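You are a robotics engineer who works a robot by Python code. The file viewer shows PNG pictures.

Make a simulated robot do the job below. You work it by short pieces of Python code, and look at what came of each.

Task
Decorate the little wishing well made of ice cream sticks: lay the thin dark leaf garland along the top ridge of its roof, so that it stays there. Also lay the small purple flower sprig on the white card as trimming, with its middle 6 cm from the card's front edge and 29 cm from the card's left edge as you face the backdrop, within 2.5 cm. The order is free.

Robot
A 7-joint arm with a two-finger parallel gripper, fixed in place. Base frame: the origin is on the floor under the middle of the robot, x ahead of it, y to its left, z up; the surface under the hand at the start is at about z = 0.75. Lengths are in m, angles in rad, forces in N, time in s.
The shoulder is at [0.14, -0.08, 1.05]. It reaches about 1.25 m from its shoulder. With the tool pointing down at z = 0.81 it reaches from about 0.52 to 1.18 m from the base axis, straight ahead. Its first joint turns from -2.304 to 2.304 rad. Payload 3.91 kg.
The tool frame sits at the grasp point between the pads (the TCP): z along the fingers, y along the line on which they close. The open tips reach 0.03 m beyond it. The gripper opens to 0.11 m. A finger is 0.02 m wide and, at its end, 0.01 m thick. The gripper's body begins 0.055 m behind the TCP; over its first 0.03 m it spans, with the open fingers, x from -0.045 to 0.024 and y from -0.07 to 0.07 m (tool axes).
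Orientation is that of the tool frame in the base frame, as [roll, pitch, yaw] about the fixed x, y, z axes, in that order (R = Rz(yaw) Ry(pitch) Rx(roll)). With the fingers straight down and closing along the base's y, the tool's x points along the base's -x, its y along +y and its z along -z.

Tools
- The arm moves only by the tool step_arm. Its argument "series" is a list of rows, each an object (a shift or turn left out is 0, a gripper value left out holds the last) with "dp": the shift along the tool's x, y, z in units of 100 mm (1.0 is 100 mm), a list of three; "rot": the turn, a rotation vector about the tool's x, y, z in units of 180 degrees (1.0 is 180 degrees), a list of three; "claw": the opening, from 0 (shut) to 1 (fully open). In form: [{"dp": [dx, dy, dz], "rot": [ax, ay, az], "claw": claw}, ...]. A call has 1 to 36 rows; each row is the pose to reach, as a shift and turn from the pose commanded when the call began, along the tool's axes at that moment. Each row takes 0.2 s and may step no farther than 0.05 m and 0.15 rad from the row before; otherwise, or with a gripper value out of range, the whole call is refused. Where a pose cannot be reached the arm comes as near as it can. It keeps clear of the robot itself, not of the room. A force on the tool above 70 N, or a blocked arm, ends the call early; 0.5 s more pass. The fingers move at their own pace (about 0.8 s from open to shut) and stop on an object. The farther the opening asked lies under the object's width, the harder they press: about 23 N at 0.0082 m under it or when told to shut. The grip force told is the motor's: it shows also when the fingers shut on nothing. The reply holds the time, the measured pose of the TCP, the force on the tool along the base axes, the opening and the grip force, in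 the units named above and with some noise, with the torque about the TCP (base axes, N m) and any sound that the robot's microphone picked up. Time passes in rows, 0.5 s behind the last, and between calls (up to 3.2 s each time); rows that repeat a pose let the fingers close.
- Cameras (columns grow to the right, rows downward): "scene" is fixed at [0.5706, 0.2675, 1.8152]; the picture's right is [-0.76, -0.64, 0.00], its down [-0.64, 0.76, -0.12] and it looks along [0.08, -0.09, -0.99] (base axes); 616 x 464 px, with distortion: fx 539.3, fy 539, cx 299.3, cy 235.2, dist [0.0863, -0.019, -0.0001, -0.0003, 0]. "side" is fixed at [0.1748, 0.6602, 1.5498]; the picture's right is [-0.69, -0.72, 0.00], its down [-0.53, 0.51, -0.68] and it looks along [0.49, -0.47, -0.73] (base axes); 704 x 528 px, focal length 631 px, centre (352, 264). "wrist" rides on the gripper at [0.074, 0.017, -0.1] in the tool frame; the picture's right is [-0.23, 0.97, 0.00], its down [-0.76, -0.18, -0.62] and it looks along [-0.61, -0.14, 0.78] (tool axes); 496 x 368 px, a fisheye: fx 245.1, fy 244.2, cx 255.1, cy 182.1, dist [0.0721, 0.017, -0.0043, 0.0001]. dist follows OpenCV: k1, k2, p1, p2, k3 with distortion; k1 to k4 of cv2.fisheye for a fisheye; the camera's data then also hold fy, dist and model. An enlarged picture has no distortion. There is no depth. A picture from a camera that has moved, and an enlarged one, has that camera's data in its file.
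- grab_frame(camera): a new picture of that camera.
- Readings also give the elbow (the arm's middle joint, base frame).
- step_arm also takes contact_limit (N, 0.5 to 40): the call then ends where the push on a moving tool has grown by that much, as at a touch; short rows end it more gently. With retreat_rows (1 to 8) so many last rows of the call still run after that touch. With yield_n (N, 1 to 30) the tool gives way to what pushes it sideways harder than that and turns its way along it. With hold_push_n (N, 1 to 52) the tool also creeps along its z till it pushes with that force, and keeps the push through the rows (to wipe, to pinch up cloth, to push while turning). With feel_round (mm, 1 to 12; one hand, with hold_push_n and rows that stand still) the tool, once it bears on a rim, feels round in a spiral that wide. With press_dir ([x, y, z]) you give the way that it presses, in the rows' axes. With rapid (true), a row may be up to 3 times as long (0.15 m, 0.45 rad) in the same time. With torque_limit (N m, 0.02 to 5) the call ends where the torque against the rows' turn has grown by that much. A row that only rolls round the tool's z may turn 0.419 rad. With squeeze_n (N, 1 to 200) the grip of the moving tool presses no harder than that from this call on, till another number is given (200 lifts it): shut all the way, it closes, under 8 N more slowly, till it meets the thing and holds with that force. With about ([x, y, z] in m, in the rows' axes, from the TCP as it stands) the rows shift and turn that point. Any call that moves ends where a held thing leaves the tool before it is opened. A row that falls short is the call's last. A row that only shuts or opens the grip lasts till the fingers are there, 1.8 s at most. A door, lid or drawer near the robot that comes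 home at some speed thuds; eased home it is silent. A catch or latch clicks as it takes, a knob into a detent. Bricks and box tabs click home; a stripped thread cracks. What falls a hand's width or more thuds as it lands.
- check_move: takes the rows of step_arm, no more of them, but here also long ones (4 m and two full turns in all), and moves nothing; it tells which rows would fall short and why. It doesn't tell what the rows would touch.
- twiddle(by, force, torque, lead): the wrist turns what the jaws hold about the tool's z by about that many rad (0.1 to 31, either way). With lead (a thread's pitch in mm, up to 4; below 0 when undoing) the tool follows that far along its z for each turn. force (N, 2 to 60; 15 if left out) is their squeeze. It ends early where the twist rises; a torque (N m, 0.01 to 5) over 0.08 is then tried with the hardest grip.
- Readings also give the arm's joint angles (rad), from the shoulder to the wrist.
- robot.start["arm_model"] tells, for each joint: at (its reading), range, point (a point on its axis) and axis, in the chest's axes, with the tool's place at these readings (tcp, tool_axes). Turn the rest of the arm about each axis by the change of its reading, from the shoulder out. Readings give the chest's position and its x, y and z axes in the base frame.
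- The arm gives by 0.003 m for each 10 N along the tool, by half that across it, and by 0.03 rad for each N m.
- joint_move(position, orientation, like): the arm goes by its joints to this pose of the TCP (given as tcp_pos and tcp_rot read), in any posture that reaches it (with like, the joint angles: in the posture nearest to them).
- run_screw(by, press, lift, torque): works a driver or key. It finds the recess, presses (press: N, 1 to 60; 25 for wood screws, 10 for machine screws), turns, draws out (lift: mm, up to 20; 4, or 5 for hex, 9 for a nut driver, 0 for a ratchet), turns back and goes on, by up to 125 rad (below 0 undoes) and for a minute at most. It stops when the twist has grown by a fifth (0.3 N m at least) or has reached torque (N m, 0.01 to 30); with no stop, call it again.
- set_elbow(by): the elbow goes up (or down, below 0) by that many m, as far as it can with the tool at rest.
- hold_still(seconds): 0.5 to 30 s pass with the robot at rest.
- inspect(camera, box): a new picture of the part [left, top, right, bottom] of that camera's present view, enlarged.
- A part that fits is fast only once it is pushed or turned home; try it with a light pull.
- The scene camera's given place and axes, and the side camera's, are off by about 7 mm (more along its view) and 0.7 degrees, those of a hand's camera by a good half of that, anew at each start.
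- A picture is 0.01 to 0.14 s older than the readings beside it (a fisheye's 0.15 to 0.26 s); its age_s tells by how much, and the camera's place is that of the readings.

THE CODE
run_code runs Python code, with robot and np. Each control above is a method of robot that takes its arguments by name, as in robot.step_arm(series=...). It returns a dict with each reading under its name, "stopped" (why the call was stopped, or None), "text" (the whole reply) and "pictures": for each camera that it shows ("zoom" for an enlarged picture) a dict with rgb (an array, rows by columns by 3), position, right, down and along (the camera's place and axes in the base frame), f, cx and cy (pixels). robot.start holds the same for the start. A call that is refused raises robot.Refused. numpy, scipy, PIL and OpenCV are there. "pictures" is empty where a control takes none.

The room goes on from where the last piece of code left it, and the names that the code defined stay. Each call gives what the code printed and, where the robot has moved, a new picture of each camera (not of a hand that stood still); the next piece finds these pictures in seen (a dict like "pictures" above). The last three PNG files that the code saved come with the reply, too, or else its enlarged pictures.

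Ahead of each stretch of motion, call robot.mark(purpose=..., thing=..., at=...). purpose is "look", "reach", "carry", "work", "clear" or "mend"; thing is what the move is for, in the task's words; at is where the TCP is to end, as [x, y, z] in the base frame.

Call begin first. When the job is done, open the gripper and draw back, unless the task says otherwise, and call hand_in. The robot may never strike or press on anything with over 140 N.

Request:
begin()

```text
The code runs in /workdir/runs/start0.
clock: 0.0
tcp_pos: [0.6441, -0.0846, 1.0841]
tcp_rot: [-3.141, 0.0, 3.141]
force: [-0.1, -0.6, -0.1]
wrist_torque: [-0.01, 0.0, 0.01]
grip_width: 0.11
gripper_force: 0.0
joint angles: [0.021, 0.099, 0.012, 2.19, -0.002, 0.852, -0.009]
elbow: [0.2351, -0.08, 1.5859]
chest position: [0.1404, -0.0006, 1.0504]
chest axes: [[1.0, 0.0, 0.0], [0.0, 1.0, 0.0], [0.0, 0.0, 1.0]]
at 0 s; pictures: scene, wrist, side
```

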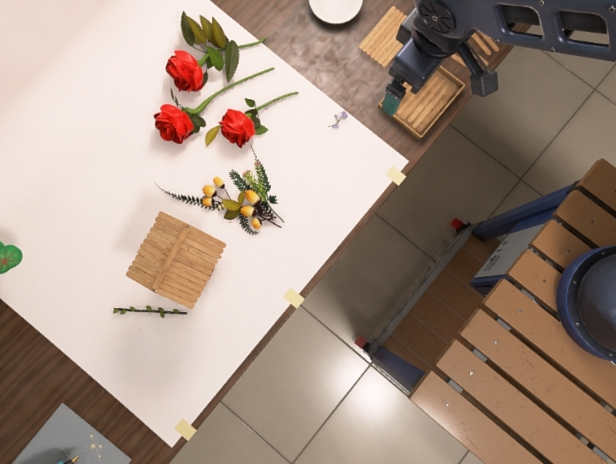

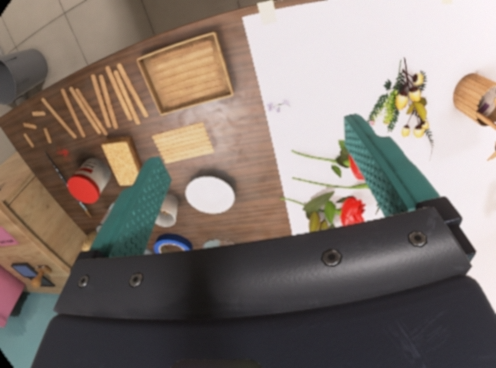

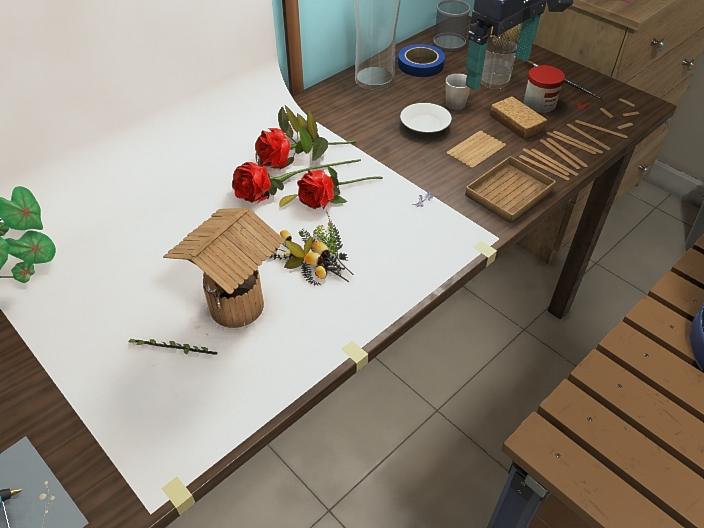

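```python
import numpy as np, cv2
from PIL import Image
print(robot.start.keys())
for k,v in robot.start['pictures'].items():
    print(k,{a:(b if a!='rgb' else b.shape) for a,b in v.items()})
print(robot.start['arm_model'])
r1=robot.inspect(camera='scene',box=[100,190,240,330])
r2=robot.inspect(camera='side',box=[115,190,305,370])
print({a:(b if a!='rgb' else b.shape) for a,b in r1['pictures']['zoom'].items()})
print({a:(b if a!='rgb' else b.shape) for a,b in r2['pictures']['zoom'].items()})
```

```text
dict_keys(['stopped', 'text', 'clock', 'tcp_pos', 'tcp_rot', 'force', 'wrist_torque', 'grip_width', 'gripper_force', 'joint angles', 'elbow', 'chest position', 'chest axes', 'pictures', 'arm_model'])
scene {'position': array([0.5706, 0.2675, 1.8152]), 'right': array([-0.7645, -0.6446,  0.    ]), 'down': array([-0.6398,  0.7589, -0.1208]), 'along': array([ 0.0779, -0.0924, -0.9927]), 'f': 539.3, 'cx': 299.3, 'cy': 235.2, 'fy': 539.0, 'dist': array([ 0.0863, -0.019 , -0.0001, -0.0003,  0.    ]), 'model': 'radial', 'age_s': 0.099, 'rgb': (464, 616, 3)}
wrist {'position': array([ 0.5693, -0.0658,  1.1827]), 'right': array([0.2273, 0.9738, 0.002 ]), 'down': array([ 0.762 , -0.1791,  0.6224]), 'along': array([ 0.6064, -0.1401, -0.7827]), 'f': 245.1, 'cx': 255.1, 'cy': 182.1, 'fy': 244.2, 'dist': array([ 0.0721,  0.017 , -0.0043,  0.0001]), 'model': 'fisheye', 'age_s': 0.24, 'rgb': (368, 496, 3)}
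side {'position': array([0.1748, 0.6602, 1.5498]), 'right': array([-0.694 , -0.7199,  0.    ]), 'down': array([-0.5258,  0.5069, -0.683 ]), 'along': array([ 0.4918, -0.4741, -0.7304]), 'f': 630.9, 'cx': 352.0, 'cy': 264.0, 'age_s': 0.088, 'rgb': (528, 704, 3)}
{'at': [0.02094, 0.09931, 0.01134, 2.19074, -0.00157, 0.85155, -0.00873], 'range': [[-2.25147, 2.25147], [-1.46608, 2.05949], [-2.56563, 2.56563], [0.03491, 2.56563], [-2.86234, 2.86234], [-2.00713, 2.00713], [-3.00197, 3.00197]], 'point': [[0.0, -0.08, -0.1698], [-0.0001, -0.08, 0.0002], [0.016, -0.0803, 0.1616], [0.0979, -0.0815, 0.5339], [0.2474, -0.0829, 0.4622], [0.5028, -0.0851, 0.2385], [0.5028, -0.0851, 0.1685]], 'axis': [[0.0, 0.0, -1.0], [0.021, 0.9998, 0.0], [0.0991, -0.002, 0.9951], [0.0097, 1.0, 0.0011], [0.7522, -0.0066, -0.6589], [0.0087, 1.0, -0.0001], [0.0, -0.0001, -1.0]], 'slides': [False, False, False, False, False, False, False], 'tcp': [0.5027, -0.0851, 0.0335], 'tool_axes': [[-1.0, -0.0001, 0.0], [-0.0001, 1.0, -0.0001], [0.0, -0.0001, -1.0]]}
{'position': array([0.5706, 0.2675, 1.8152]), 'right': array([-0.7645, -0.6446,  0.    ]), 'down': array([-0.6398,  0.7589, -0.1208]), 'along': array([ 0.0779, -0.0924, -0.9927]), 'f': 1784.4, 'cx': 731.5, 'cy': 149.2, 'age_s': 0.099, 'rgb': (462, 616, 3)}
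{'position': array([0.1748, 0.6602, 1.5498]), 'right': array([-0.694 , -0.7199,  0.    ]), 'down': array([-0.5258,  0.5069, -0.683 ]), 'along': array([ 0.4918, -0.4741, -0.7304]), 'f': 1850.6, 'cx': 768.5, 'cy': 217.1, 'age_s': 0.088, 'rgb': (528, 704, 3)}
at 0 s; pictures: 002_zoom.png, 003_zoom.png
```

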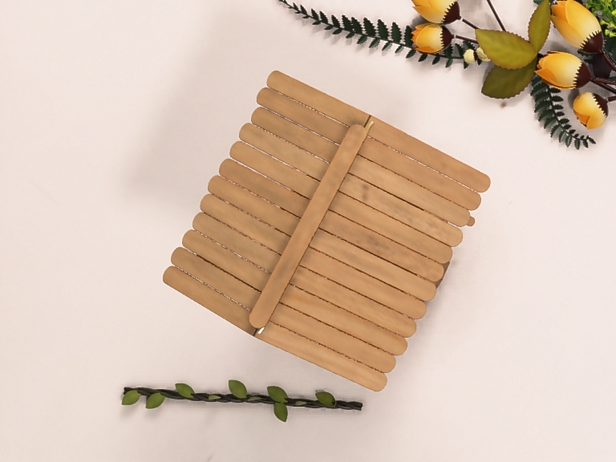

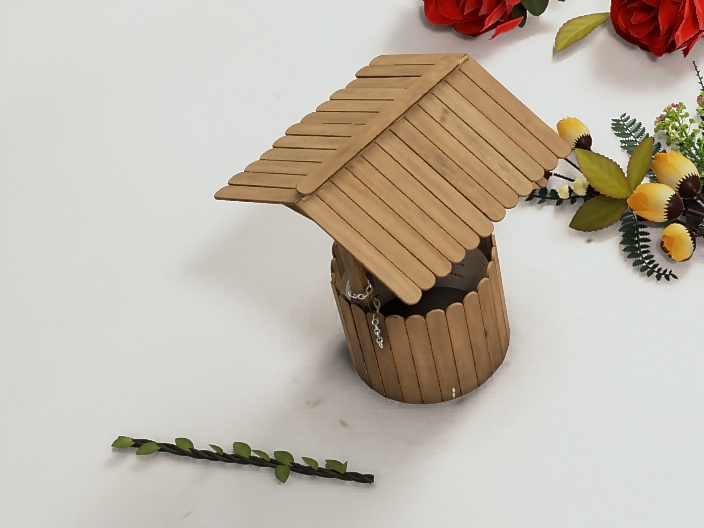

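```python
Z={}
Z['sc_well']=r1['pictures']['zoom']; Z['sd_well']=r2['pictures']['zoom']
def zoom(name,cam,box):
    Z[name]=robot.inspect(camera=cam,box=box)['pictures']['zoom']
    return Z[name]
zoom('sc_spr','scene',[318,104,362,137])
zoom('sd_spr','side',[400,182,448,218])
zoom('wr_spr','wrist',[250,85,306,127])
for k in ['sc_spr','sd_spr','wr_spr']: print({a:(b if a!='rgb' else b.shape) for a,b in Z[k].items()})
```

```text
{'position': array([0.5706, 0.2675, 1.8152]), 'right': array([-0.7645, -0.6446,  0.    ]), 'down': array([-0.6398,  0.7589, -0.1208]), 'along': array([ 0.0779, -0.0924, -0.9927]), 'f': 7568.7, 'cx': -260.9, 'cy': 1834.1, 'age_s': 0.099, 'rgb': (462, 616, 3)}
{'position': array([0.1748, 0.6602, 1.5498]), 'right': array([-0.694 , -0.7199,  0.    ]), 'down': array([-0.5258,  0.5069, -0.683 ]), 'along': array([ 0.4918, -0.4741, -0.7304]), 'f': 9253.2, 'cx': -704.0, 'cy': 1202.7, 'age_s': 0.088, 'rgb': (528, 704, 3)}
{'position': array([ 0.5693, -0.0658,  1.1827]), 'right': array([0.2273, 0.9738, 0.002 ]), 'down': array([ 0.762 , -0.1791,  0.6224]), 'along': array([ 0.6064, -0.1401, -0.7827]), 'f': 1850.3, 'cx': 65.3, 'cy': 847.5, 'age_s': 0.24, 'rgb': (496, 496, 3)}
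at 0 s; pictures: 004_zoom.png, 005_zoom.png, 006_zoom.png
```

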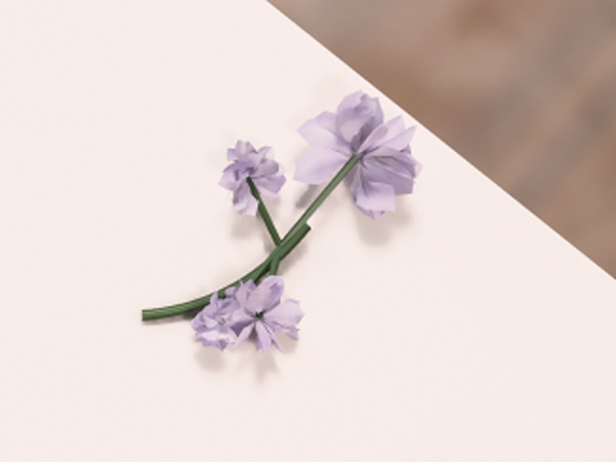

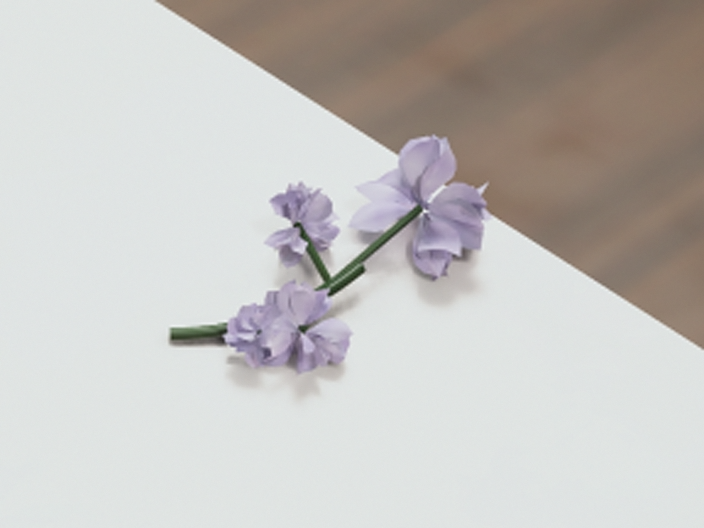

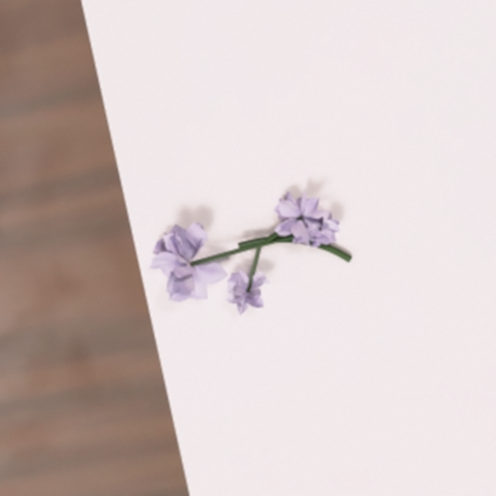

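```python
zoom('sc_gar','scene',[105,280,195,346])
zoom('sd_gar','side',[120,308,224,386])
zoom('sd_ridge','side',[175,190,275,275])
```

```text
at 0 s; pictures: 007_zoom.png, 008_zoom.png, 009_zoom.png
```

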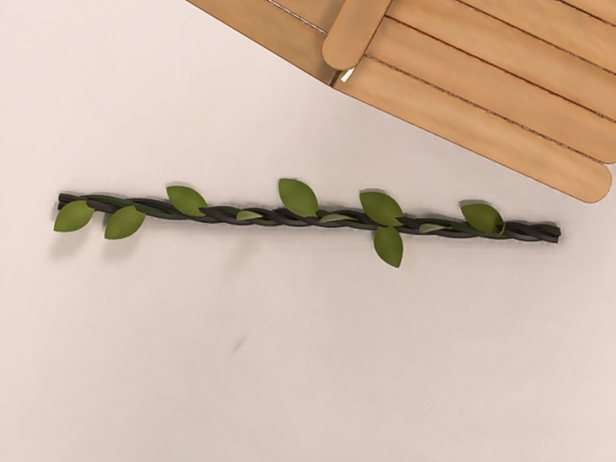

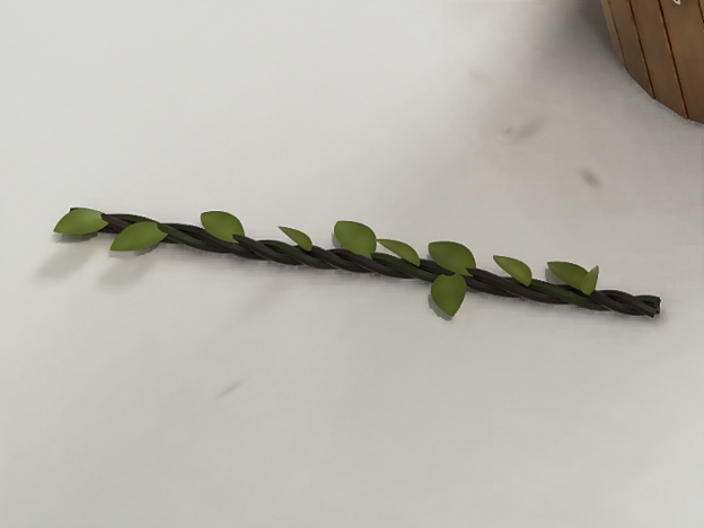

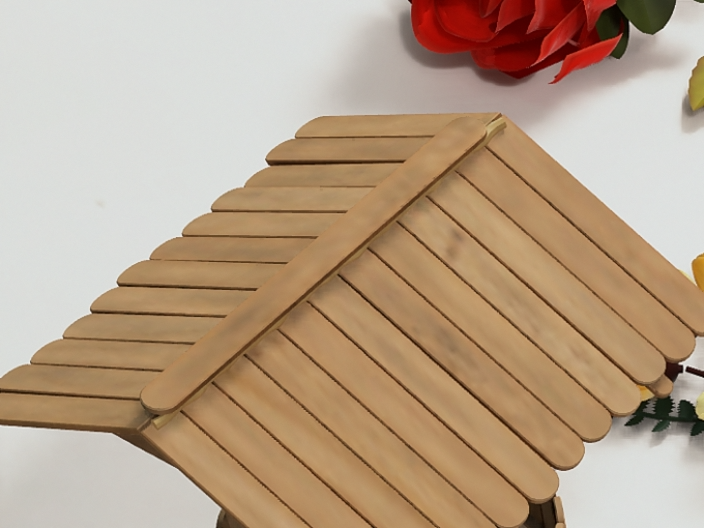

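```python
from scipy.spatial.transform import Rotation as Rot
from scipy.optimize import least_squares
P0=robot.start['pictures']
def norm_px(p,u,v):
    if 'dist' in p:
        K=np.array([[p['f'],0,p['cx']],[0,p['fy'],p['cy']],[0,0,1]])
        pt=np.array([[[u,v]]],float)
        if p['model']=='fisheye': q=cv2.fisheye.undistortPoints(pt,K,np.array(p['dist']))
        else: q=cv2.undistortPoints(pt,K,np.array(p['dist']))
        return q[0,0]
    return np.array([(u-p['cx'])/p['f'],(v-p['cy'])/p['f']])
def ray(p,u,v):
    x,y=norm_px(p,u,v)
    d=p['right']*x+p['down']*y+p['along']
    return np.array(p['position']),d/np.linalg.norm(d)
def onz(p,u,v,z):
    o,d=ray(p,u,v); return o+d*(z-o[2])/d[2]
def tri(rs):
    A=np.zeros((3,3));b=np.zeros(3)
    for o,d in rs:
        M=np.eye(3)-np.outer(d,d);A+=M;b+=M@o
    X=np.linalg.solve(A,b)
    return X,[round(float(np.linalg.norm(np.cross(X-o,d))),4) for o,d in rs]
np.set_printoptions(precision=4,suppress=True,linewidth=160)
print('gar A',tri([ray(Z['sc_gar'],60,201),ray(Z['sd_gar'],70,215)]))
print('gar B',tri([ray(Z['sc_gar'],559,234),ray(Z['sd_gar'],658,307)]))
print('ridge near',tri([ray(Z['sc_well'],255,327),ray(Z['sd_ridge'],146,409)]))
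print('ridge far',tri([ray(Z['sc_well'],361,125),ray(Z['sd_ridge'],481,116)]))
print('stem end',tri([ray(Z['sc_spr'],142,315),ray(Z['sd_spr'],170,334),ray(Z['wr_spr'],350,259)]))
print('big flower',tri([ray(Z['sc_spr'],356,157),ray(Z['sd_spr'],420,208),ray(Z['wr_spr'],191,264)]))
zoom('sc_cL','scene',[145,404,225,464])
zoom('sd_cL','side',[125,465,209,528])
zoom('sc_cR','scene',[365,135,445,195])
```

```text
gar A (array([0.8325, 0.5058, 0.7579]), [0.0026, 0.0026])
gar B (array([0.7202, 0.4233, 0.7552]), [0.0027, 0.0027])
ridge near (array([0.7627, 0.4033, 0.9235]), [0.0026, 0.0026])
ridge far (array([0.7882, 0.2925, 0.925 ]), [0.004, 0.004])
stem end (array([ 0.7453, -0.0388,  0.7562]), [0.0064, 0.0053, 0.003])
big flower (array([ 0.7359, -0.0754,  0.7613]), [0.0065, 0.0056, 0.003])
at 0 s; pictures: 010_zoom.png, 011_zoom.png, 012_zoom.png
```

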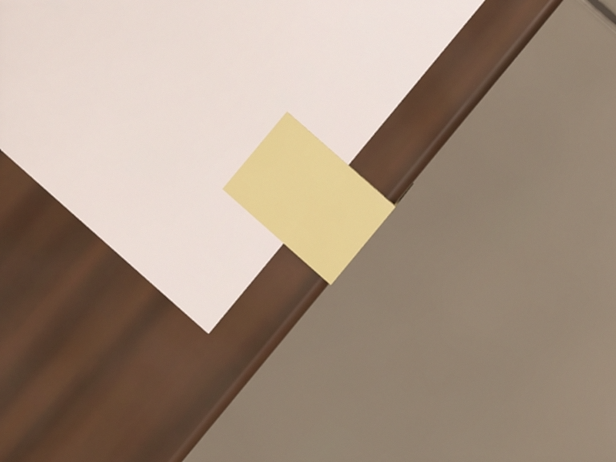

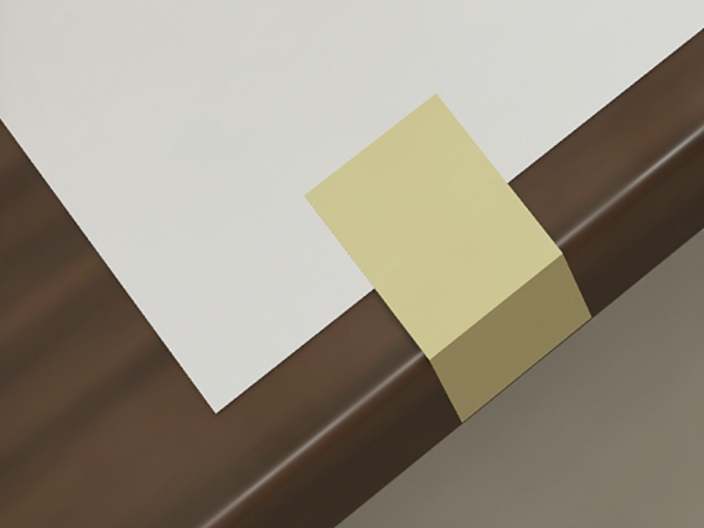

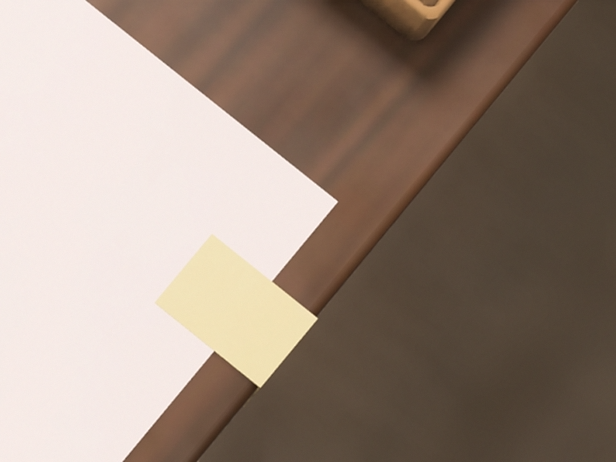

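```python
zoom('sd_cR','side',[450,215,530,275])
zoom('wr_cR','wrist',[230,0,290,45])
zoom('wr_all','wrist',[350,0,496,150])
```

```text
at 0 s; pictures: 013_zoom.png, 014_zoom.png, 015_zoom.png
```

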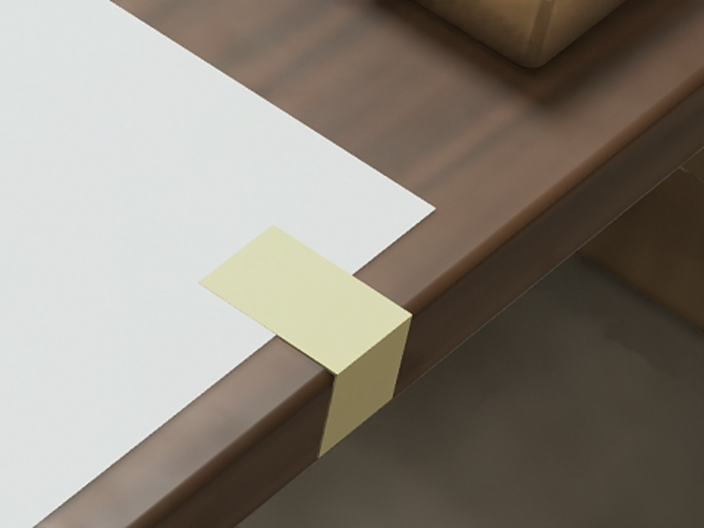

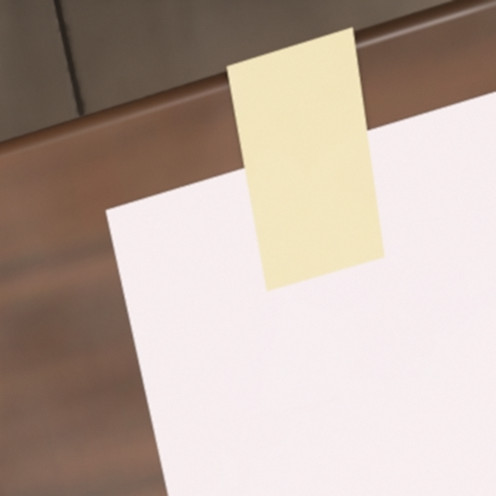

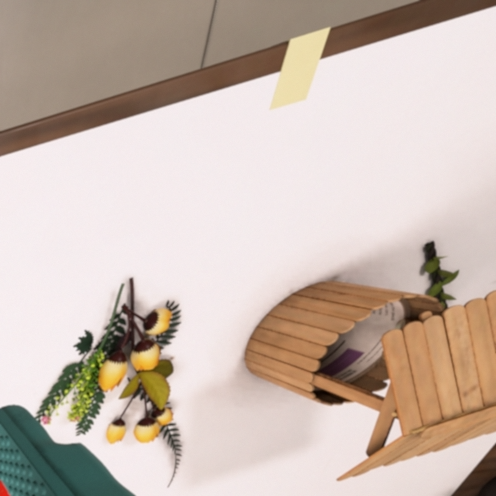

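```python
zoom('sc_tM','scene',[264,275,324,320])
zoom('sd_tM','side',[325,332,389,380])
zoom('wr_tM','wrist',[410,0,470,45])
print('cL',tri([ray(Z['sc_cL'],208.5,333.5),ray(Z['sd_cL'],216,413)]))
print('cR',tri([ray(Z['sc_cR'],338,202),ray(Z['sd_cR'],435.5,209),ray(Z['wr_cR'],106,210.5)]))
```

```text
cL (array([0.5777, 0.6263, 0.7516]), [0.001, 0.001])
cR (array([ 0.5756, -0.088 ,  0.7535]), [0.0067, 0.0044, 0.0034])
at 0 s; pictures: 016_zoom.png, 017_zoom.png, 018_zoom.png
```

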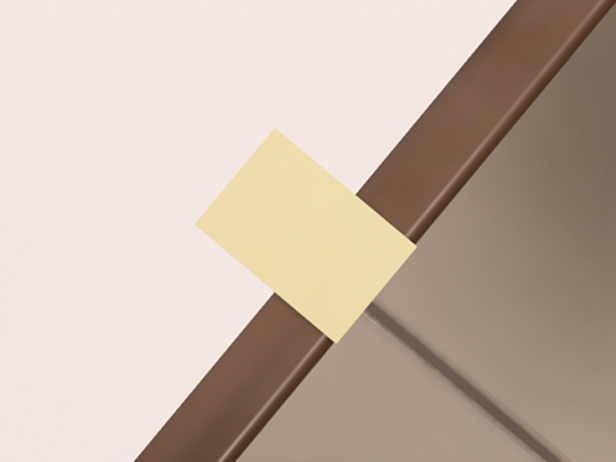

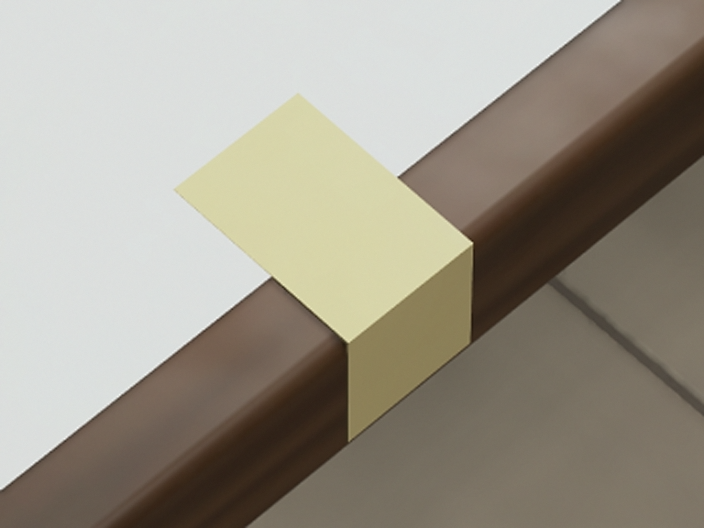

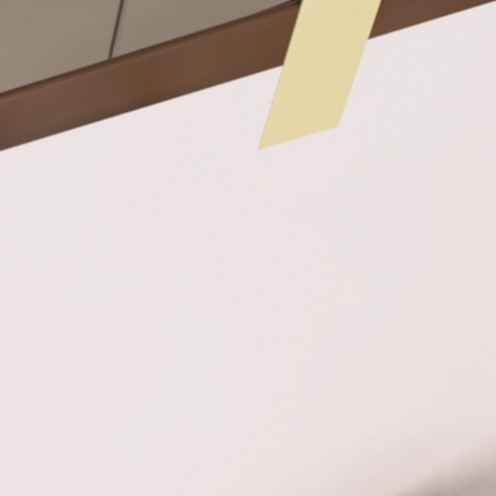

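```python
zoom('sc_g','scene',[360,0,510,125])
zoom('sd_g','side',[450,0,580,98])
zoom('wr_g','wrist',[90,90,450,280])
```

```text
at 0 s; pictures: 019_zoom.png, 020_zoom.png, 021_zoom.png
```

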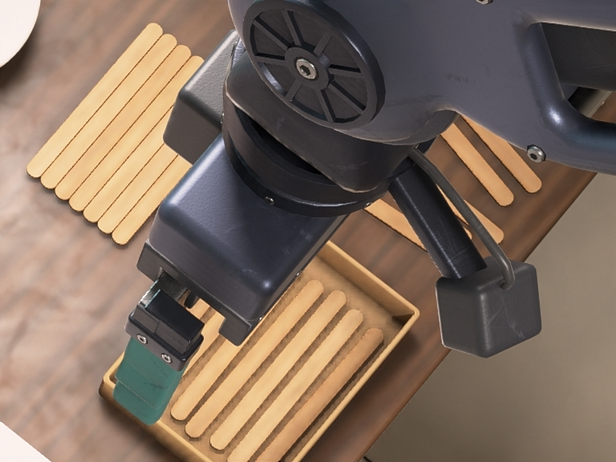

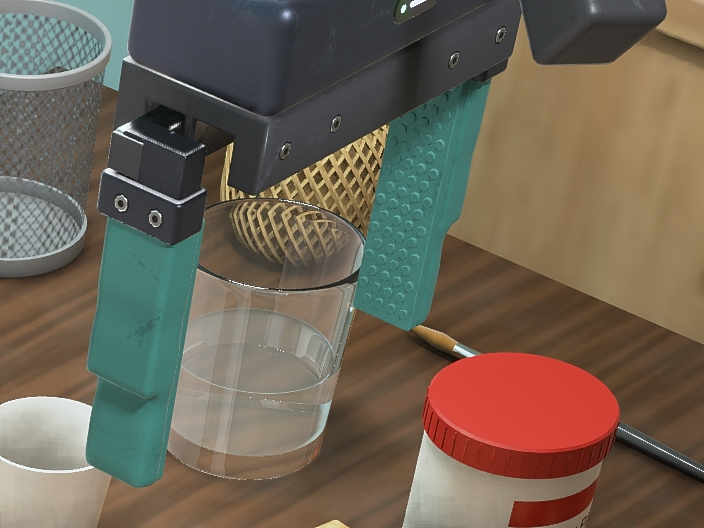

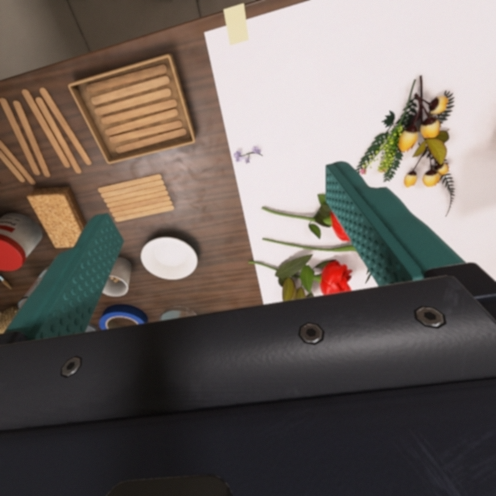

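```python
for i in range(3):
    g=robot.grab_frame(camera='wrist')
    p=g['pictures']['wrist']
    print({k:v for k,v in g.items() if k not in('pictures',)}, p['position'],p['right'],p['along'])
zoom('wr_fR','wrist',[330,100,400,170])
zoom('wr_fL','wrist',[115,145,185,215])
zoom('sc_roof','scene',[108,207,244,309])
```

```text
{'stopped': None, 'text': 'taken', 'taken': ''} [ 0.5693 -0.0658  1.1827] [0.2273 0.9738 0.002 ] [ 0.6064 -0.1401 -0.7827]
{'stopped': None, 'text': 'taken', 'taken': ''} [ 0.5693 -0.0658  1.1827] [0.2273 0.9738 0.002 ] [ 0.6064 -0.1401 -0.7827]
{'stopped': None, 'text': 'taken', 'taken': ''} [ 0.5693 -0.0658  1.1827] [0.2273 0.9738 0.002 ] [ 0.6064 -0.1401 -0.7827]
at 0 s; pictures: 025_zoom.png, 026_zoom.png, 027_zoom.png
```

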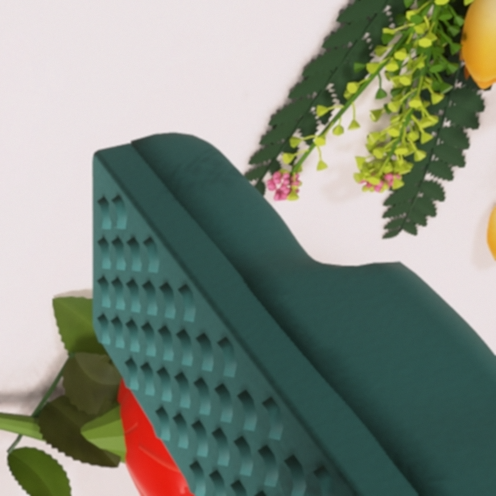

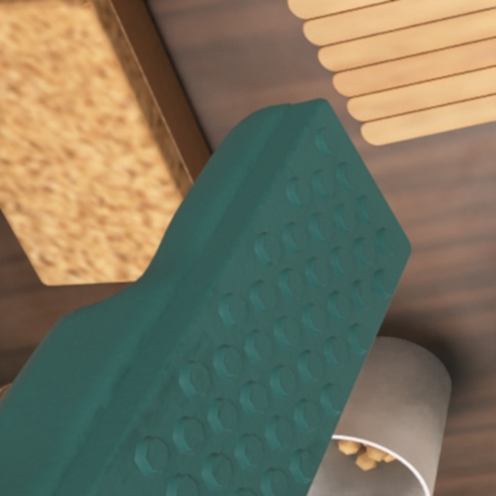

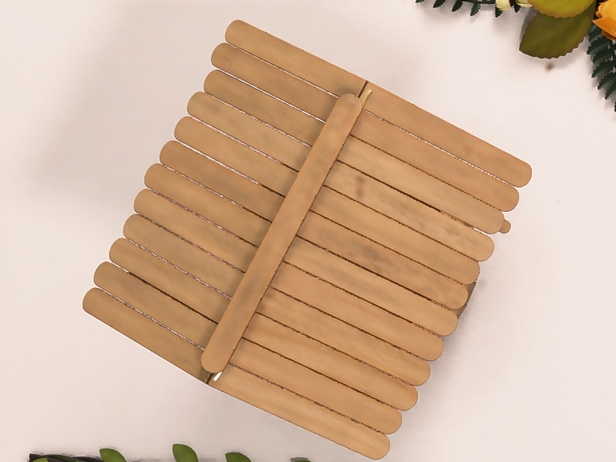

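```python
OBS=[]  # (picture name, point name, u, v)
def add(pic,**k):
    for n,(u,v) in k.items(): OBS.append((pic,n,u,v))
add('sc_cL',cL=(208.5,333.5),tL1=(223,189),tL2=(287,112),tL3=(395.5,207),tL4=(331,285))
add('sd_cL',cL=(216,413),tL1=(304.5,195.5),tL2=(436,94),tL3=(563,253),tL4=(430,360))
add('sc_cR',cR=(338,202),tR1=(155,303),tR2=(212,235),tR3=(317.5,319),tR4=(260,387.5))
add('sd_cR',cR=(435.5,209),tR1=(198,283.5),tR2=(273,225),tR3=(411.5,316),tR4=(337,376))
add('wr_cR',cR=(106,210.5),tR1=(384.5,257),tR2=(267.5,291),tR3=(227,66.5),tR4=(352.5,28))
add('sc_tM',tM1=(194.5,224),tM2=(275,128),tM3=(416.5,245.5),tM4=(336,343))
add('sd_tM',tM1=(174,189),tM2=(298,93),tM3=(473,243),tM4=(348.5,343))
add('wr_tM',tM1=(339,126),tM2=(258.5,149))
add('wr_all',tM3=(289.5,39.5),tM4=(330.5,27),gB=(429,245))
add('sc_gar',gA=(60,201),gB=(559,234)); add('sd_gar',gA=(70,215),gB=(658,307))
add('sc_spr',sE=(142,315),sF=(356,157),s2=(249,178),s3=(259,315),s4=(309,227))
add('sd_spr',sE=(170,334),sF=(420,208),s2=(298,225),s3=(302,328),s4=(363,268))
add('wr_spr',sE=(350,259),sF=(191,264),s2=(248,291),s3=(301,218),s4=(238,246))
add('sc_roof',rN=(209,372),rF=(355,95),e1=(83,297),e2=(226,29),e3=(531,178),e4=(389,450))
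add('sd_ridge',rN=(146,407),rF=(481,116))
add('sd_well',e1=(216,193),e2=(372,58),e3=(570,153),e4=(418,301))
# fingertip corners of the pads' inner faces (tool frame), wrist camera
TOOLOBS=[('wr_fR',[0.01,0.055,0.03],93,152),('wr_fR',[-0.01,0.055,0.03],94,332),('wr_fL',[0.01,-0.055,0.03],325,97),('wr_fL',[-0.01,-0.055,0.03],413,248)]
def Rc(p): 
    M=np.array([p['right'],p['down'],p['along']]).T
    u,s,vt=np.linalg.svd(M); return u@vt
def camkind(n): return n[:2]
def corr(p,kind,cp):
    e=cp[kind]; R=Rc(p); R2=R@Rot.from_rotvec(e[3:]).as_matrix()
    q=dict(p); q['position']=np.array(p['position'])+R@e[:3]; q['right'],q['down'],q['along']=R2.T
    return q
def proj(p,X):
    d=np.atleast_2d(X)-p['position']; x=d@p['right'];y=d@p['down'];z=d@p['along']
    return np.squeeze(np.stack([p['cx']+p['f']*x/z,p['cy']+p['f']*y/z],-1))
st=robot.start
Rt=Rot.from_euler('xyz',st['tcp_rot']).as_matrix()
for n,x,u,v in TOOLOBS: print(proj(Z[n],np.array(st['tcp_pos'])+Rt@np.array(x)),u,v,Z[n]['f'])
FLAT=['cL','cR']+[a+str(i) for a in('tL','tM','tR') for i in range(1,5)]
def ba(verbose=True):
    names=sorted({o[1] for o in OBS if sum(q[1]==o[1] for q in OBS)>1})
    X0=[tri([ray(Z[o[0]],o[2],o[3]) for o in OBS if o[1]==n])[0] for n in names]
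    def un(x): return {'sc':x[:6],'sd':x[6:12],'wr':x[12:18]},x[18],dict(zip(names,x[19:].reshape(-1,3)))
    def res(x,det=False):
        cp,zt,X=un(x); r=[];D=[]
        C={n:corr(Z[n],camkind(n),cp) for n in {o[0] for o in OBS}}
        for pic,n,u,v in OBS:
            if n not in X: continue
            s=1.0 if n in FLAT else 3.0
            e=(proj(C[pic],X[n])-[u,v]); r+=list(e/s); D.append((pic,n,e))
        for k,sp,sr in(('sc',.005,.008),('sd',.005,.008),('wr',.003,.005)):
            r+=list(cp[k][:3]/(sp*np.array([1,1,1.6])))+list(cp[k][3:]/sr)
        for n in FLAT: r.append((X[n][2]-zt)/0.0005)
        r.append((zt-0.751)/0.004)
        return D if det else np.array(r)
    s=least_squares(res,np.r_[np.zeros(18),0.751,np.ravel(X0)],x_scale=0.001)
    if verbose:
        for d in res(s.x,True):
            if np.linalg.norm(d[2])>2.5: print(d)
    return un(s.x)
CP,zt,X=ba()
print(CP,zt)
for k in X: print(k,X[k])
```

```text
[ 76.2382 165.9072] 93 152 1385.2
[ 76.8481 340.9325] 94 332 1385.2
[363.1249  90.6909] 325 97 1474.3
[446.3808 241.8725] 413 248 1474.3
{'sc': array([ 0.0026,  0.002 , -0.0029, -0.0037, -0.0003,  0.0036]), 'sd': array([ 0.0001, -0.002 , -0.0026, -0.0051, -0.0059, -0.0077]), 'wr': array([ 0.0005, -0.0003,  0.0049,  0.0002,  0.0005,  0.0047])} 0.7520814583048377
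cL [0.5741 0.6319 0.752 ]
cR [ 0.5757 -0.0849  0.7521]
e1 [0.8242 0.4239 0.885 ]
e2 [0.85   0.3115 0.8883]
e3 [0.7225 0.2798 0.8881]
e4 [0.6968 0.3926 0.886 ]
gA [0.8312 0.5121 0.7541]
gB [0.7178 0.4288 0.7538]
rF [0.7862 0.2976 0.9239]
rN [0.7606 0.4087 0.9232]
s2 [ 0.7465 -0.0609  0.7562]
s3 [ 0.7323 -0.0459  0.7566]
s4 [ 0.7353 -0.061   0.7558]
sE [ 0.7459 -0.0361  0.7528]
sF [ 0.7362 -0.0726  0.7586]
tL1 [0.594  0.6041 0.7521]
tL2 [0.594  0.5803 0.7521]
tL3 [0.5588 0.5801 0.7521]
tL4 [0.5587 0.6041 0.7521]
tM1 [0.5949 0.2856 0.7521]
tM2 [0.5949 0.2617 0.7521]
tM3 [0.5598 0.2614 0.7519]
tM4 [0.5596 0.2855 0.752 ]
tR1 [ 0.5955 -0.033   0.7521]
tR2 [ 0.5955 -0.0568  0.7523]
tR3 [ 0.5602 -0.0569  0.7521]
tR4 [ 0.5603 -0.033   0.7521]
at 0 s; pictures: none, as the robot has not moved
```

```python
def C(n): return corr(Z[n],camkind(n),CP)
def ortho(n,c,half,z,N=700,grid=0.01):
    # picture: up = +x, left = +y
    t=np.linspace(half,-half,N)
    xx,yy=np.meshgrid(c[0]+t,c[1]+t,indexing='ij')
    uv=proj(C(n),np.c_[xx.ravel(),yy.ravel(),np.full(N*N,z)]).reshape(N,N,2).astype(np.float32)
    im=cv2.remap(Z[n]['rgb'],uv[...,0],uv[...,1],cv2.INTER_CUBIC)
    if grid:
        for g in np.arange(np.ceil((c[0]-half)/grid),(c[0]+half)/grid)*grid:
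            r=int((c[0]+half-g)/(2*half)*(N-1)); cv2.line(im,(0,r),(N,r),(120,160,255),1); cv2.putText(im,'%.3f'%g,(0,r-2),0,0.4,(0,0,255))
        for g in np.arange(np.ceil((c[1]-half)/grid),(c[1]+half)/grid)*grid:
            r=int((c[1]+half-g)/(2*half)*(N-1)); cv2.line(im,(r,0),(r,N),(120,160,255),1); cv2.putText(im,'%.3f'%g,(r+2,12),0,0.4,(0,0,255))
    return im
Image.fromarray(ortho('sc_spr',(0.739,-0.058),0.035,0.757)).save('o1.png')
Image.fromarray(ortho('sc_gar',(0.775,0.47),0.08,0.755,grid=0.02)).save('o2.png')
# hand outline in the scene picture
T0=np.array(st['tcp_pos'])
im=Z['sc_g']['rgb'].copy()
def box(lo,hi): return np.array([[a,b,c] for a in(lo[0],hi[0]) for b in (lo[1],hi[1]) for c in (lo[2],hi[2])])
def drawbox(im,p,T,R,lo,hi,col=(255,0,0)):
    uv=proj(p,T+box(lo,hi)@R.T)
    for i in range(8):
        for j in (1,2,4):
            if not i&j: cv2.line(im,tuple(np.round(uv[i]).astype(int).tolist()),tuple(np.round(uv[i|j]).astype(int).tolist()),col,1)
ims=[]
for n in('sc_g','sd_g'):
    im=Z[n]['rgb'].copy()
    drawbox(im,C(n),T0,Rt,(-.01,.055,-.04),(.01,.065,.03))
    drawbox(im,C(n),T0,Rt,(-.01,-.065,-.04),(.01,-.055,.03))
    drawbox(im,C(n),T0,Rt,(-.045,-.07,-.085),(.024,.07,-.055),(0,255,0))
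    ims.append(cv2.resize(im,(704,528)))
Image.fromarray(np.hstack(ims)).save('o3.png')
```

```text
at 0 s; pictures: o1.png, o2.png, o3.png
```

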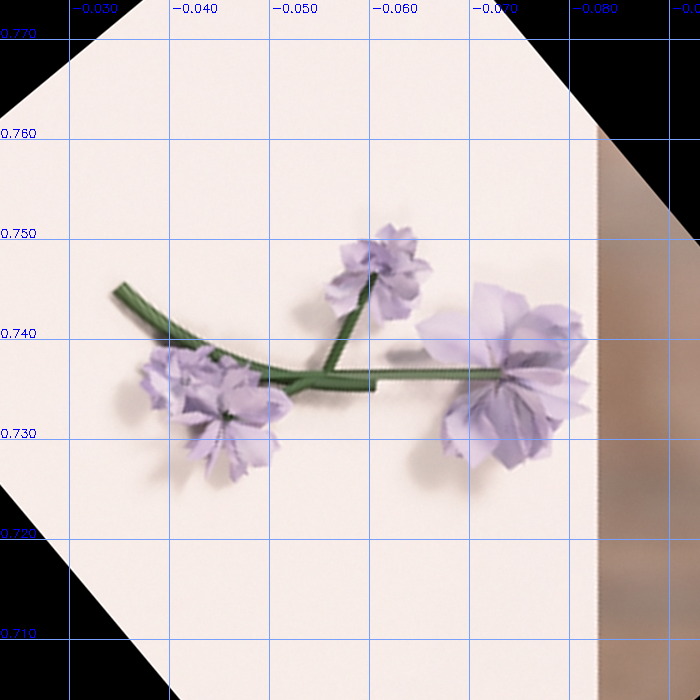

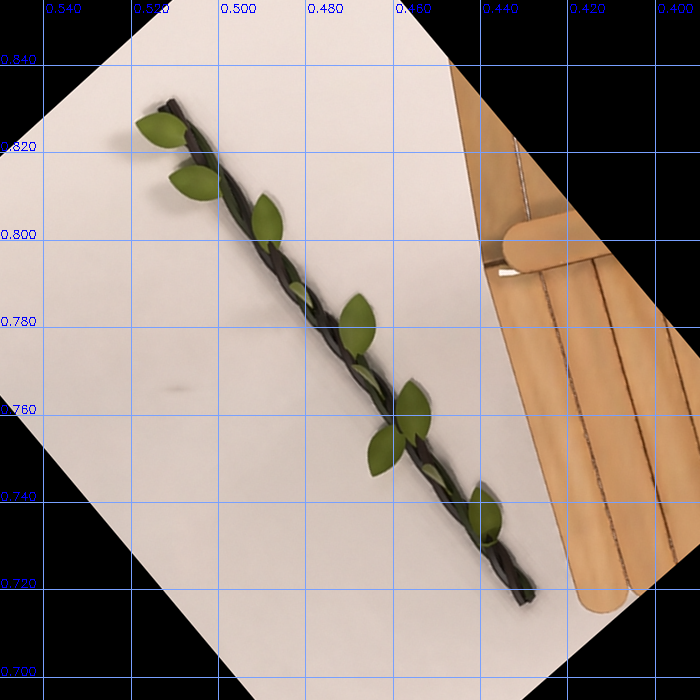

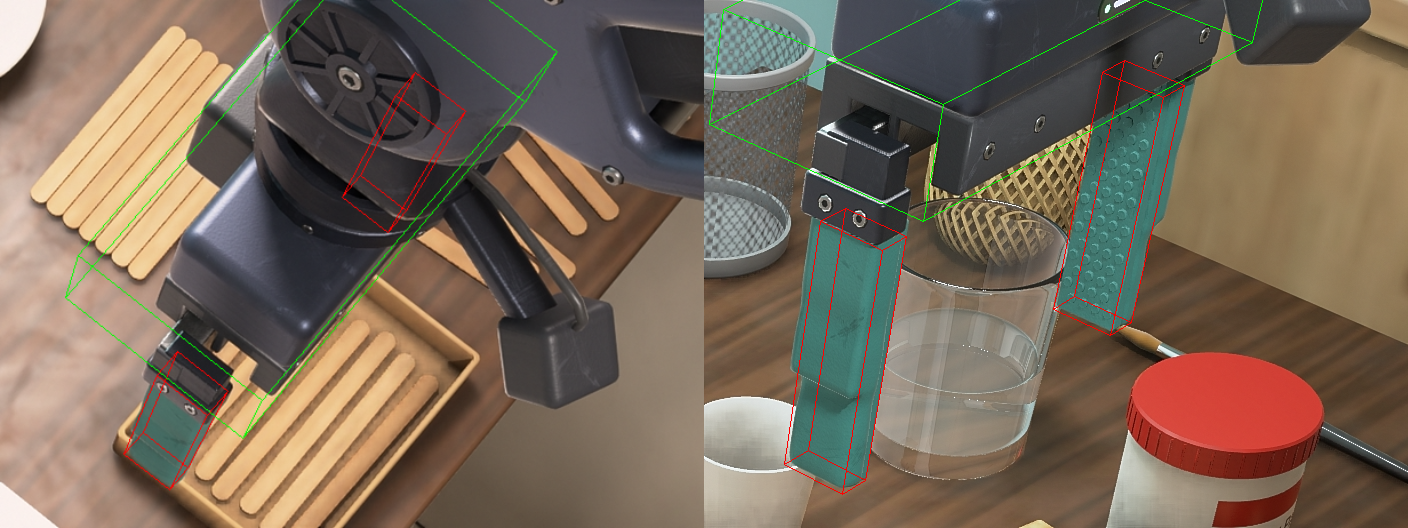

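```python
from scipy.spatial.transform import Slerp
from scipy.special import comb
RD=np.diag([-1.,1,-1])
def Ryaw(d): return Rot.from_euler('z',d,degrees=True).as_matrix()@RD
cmd={'T':np.array(st['tcp_pos'],float),'R':RD.copy(),'c':1.0}
def bez(P,s):
    P=np.array(P,float);n=len(P)-1
    return sum(comb(n,i)*((1-s)**(n-i)*s**i)[:,None]*P[i] for i in range(n+1))
def path(ctrl,R=None,c=None,n=12,rspan=(0,1),cspan=(0,1)):
    R=cmd['R'] if R is None else R; c=cmd['c'] if c is None else c
    B=bez([cmd['T']]+list(ctrl),np.linspace(0,1,400)); L=np.r_[0,np.cumsum(np.linalg.norm(np.diff(B,axis=0),axis=1))]
    t=np.arange(1,n+1)/n; ease=lambda t:(1-np.cos(np.pi*np.clip(t,0,1)))/2
    Ts=np.stack([np.interp(ease(t)*L[-1],L,B[:,k]) for k in range(3)],1)
    Rs=Slerp([0,1],Rot.from_matrix([cmd['R'],R]))(ease((t-rspan[0])/(rspan[1]-rspan[0]))).as_matrix()
    cs=cmd['c']+(c-cmd['c'])*np.clip((t-cspan[0])/(cspan[1]-cspan[0]),0,1)
    return list(zip(Ts,Rs,cs))
def rows(ps):
    return [{'dp':(cmd['R'].T@(T-cmd['T'])*10).tolist(),'rot':(Rot.from_matrix(cmd['R'].T@R).as_rotvec()/np.pi).tolist(),'claw':float(np.clip(c,0,1))} for T,R,c in ps]
def steps(ps):
    q=[(cmd['T'],cmd['R'],0)]+ps
    return max(np.linalg.norm(a[0]-b[0]) for a,b in zip(q,q[1:])),max(Rot.from_matrix(a[1].T@b[1]).magnitude() for a,b in zip(q,q[1:]))
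LOG=[]
def go(ps,**k):
    r=robot.step_arm(series=rows(ps),**k)
    cmd['T'],cmd['R'],cmd['c']=ps[-1][0].copy(),ps[-1][1].copy(),float(ps[-1][2])
    print(r['text']); print('cmd',cmd['T'],'stopped',r['stopped']); LOG.append(r)
    return r
G=np.array([0.739,-0.058,0.825])
ps=path([[0.739,-0.058,0.98],G],R=Ryaw(90),c=0.045/0.11,n=18,cspan=(0.2,0.8))
print(steps(ps)); chk=robot.check_move(series=rows(ps)); print(chk['text'])
```

```text
(np.float64(0.024684196002246223), 0.13638295981692083)
every row is in reach
at 0 s; pictures: scene, wrist, side
```

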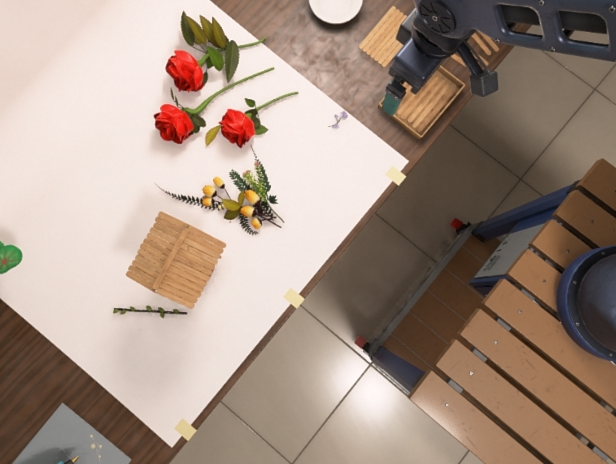

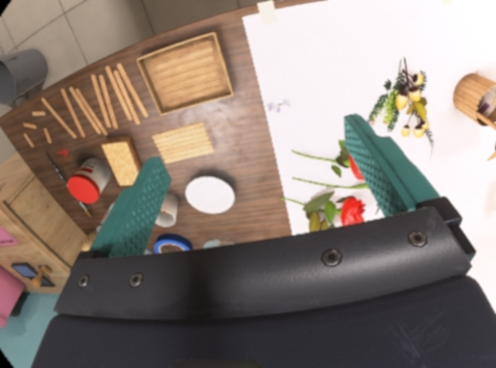

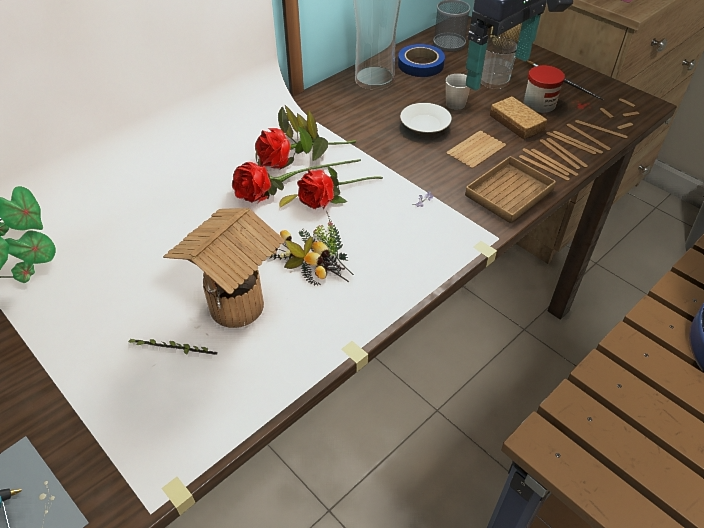

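```python
G=np.array([0.739,-0.058,0.815])
ps=path([[0.739,-0.058,0.98],G],R=Ryaw(90),c=0.045/0.11,n=18,cspan=(0.2,0.8))
robot.mark(purpose='reach',thing='small purple flower sprig',at=[0.739,-0.058,0.783])
r=go(ps)
w=robot.grab_frame(camera='wrist')['pictures']['wrist']; print(w['position'],w['right'],w['along'])
zoom('sc_g1','scene',[290,30,450,150])
zoom('sd_g1','side',[360,40,560,220])
zoom('wr_1','wrist',[170,70,340,240])
```

```text
clock: 4.0
tcp_pos: [0.7375, -0.0584, 0.813]
tcp_rot: [3.14, -0.001, -1.573]
force: [0.4, -0.9, -0.3]
wrist_torque: [-0.01, 0.0, -0.02]
grip_width: 0.0439
gripper_force: 0.2
joint angles: [0.171, 0.653, 0.248, 2.091, -0.356, 0.44, -1.218]
elbow: [0.4987, -0.1297, 1.453]
joints allow a turn about the tool's z of: [5.585, -2.443]
chest position: [0.1404, -0.0007, 1.0504]
chest axes: [[1.0, 0.0, -0.0001], [0.0, 1.0, 0.0001], [0.0001, -0.0001, 1.0]]
cmd [ 0.739 -0.058  0.815] stopped None
[ 0.721  -0.1298  0.9145] [-0.9738  0.2276  0.0019] [ 0.1402  0.6065 -0.7827]
at 4 s; pictures: scene, wrist, side, 032_zoom.png, 033_zoom.png, 034_zoom.png
```

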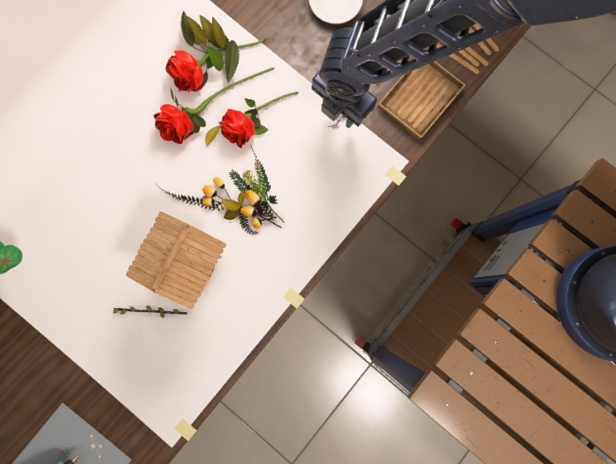

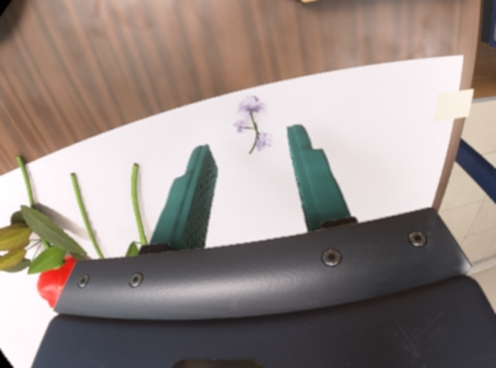

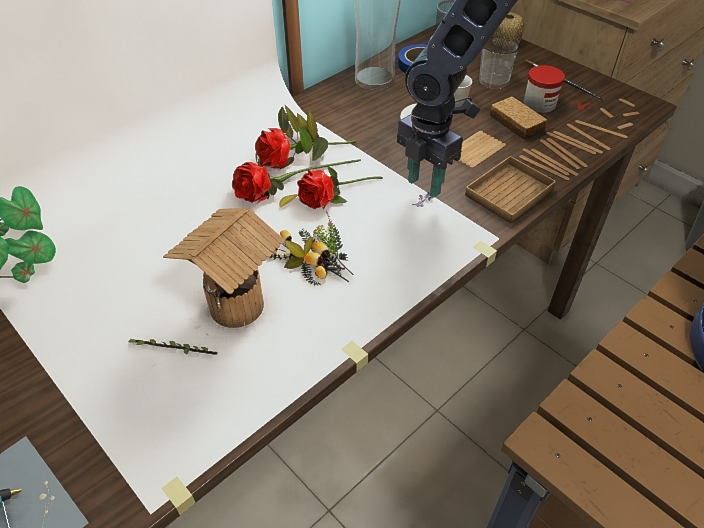

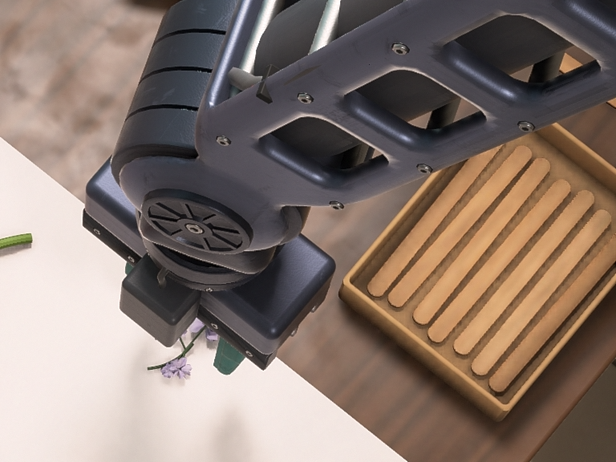

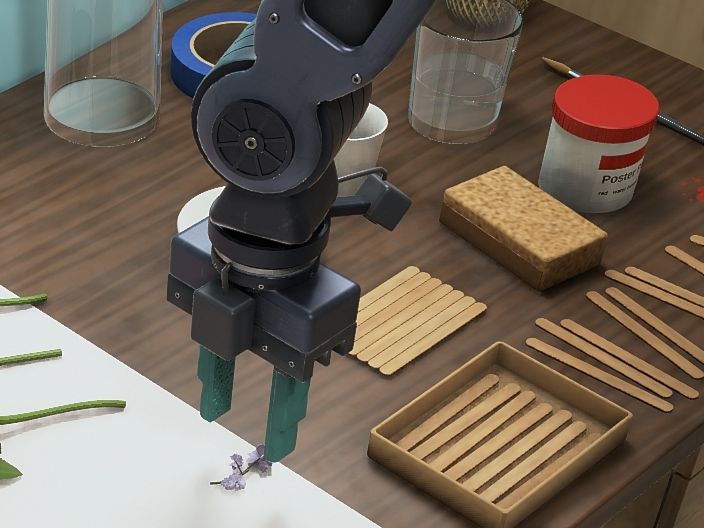

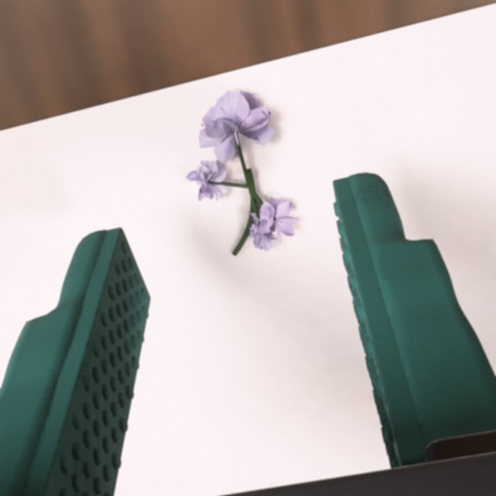

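```python
zoom('wr_1s','wrist',[215,85,295,165])
zoom('wr_1c','wrist',[410,45,490,130])
zoom('sd_1f','side',[390,155,470,215])
```

```text
at 4 s; pictures: 036_zoom.png, 037_zoom.png, 038_zoom.png
```

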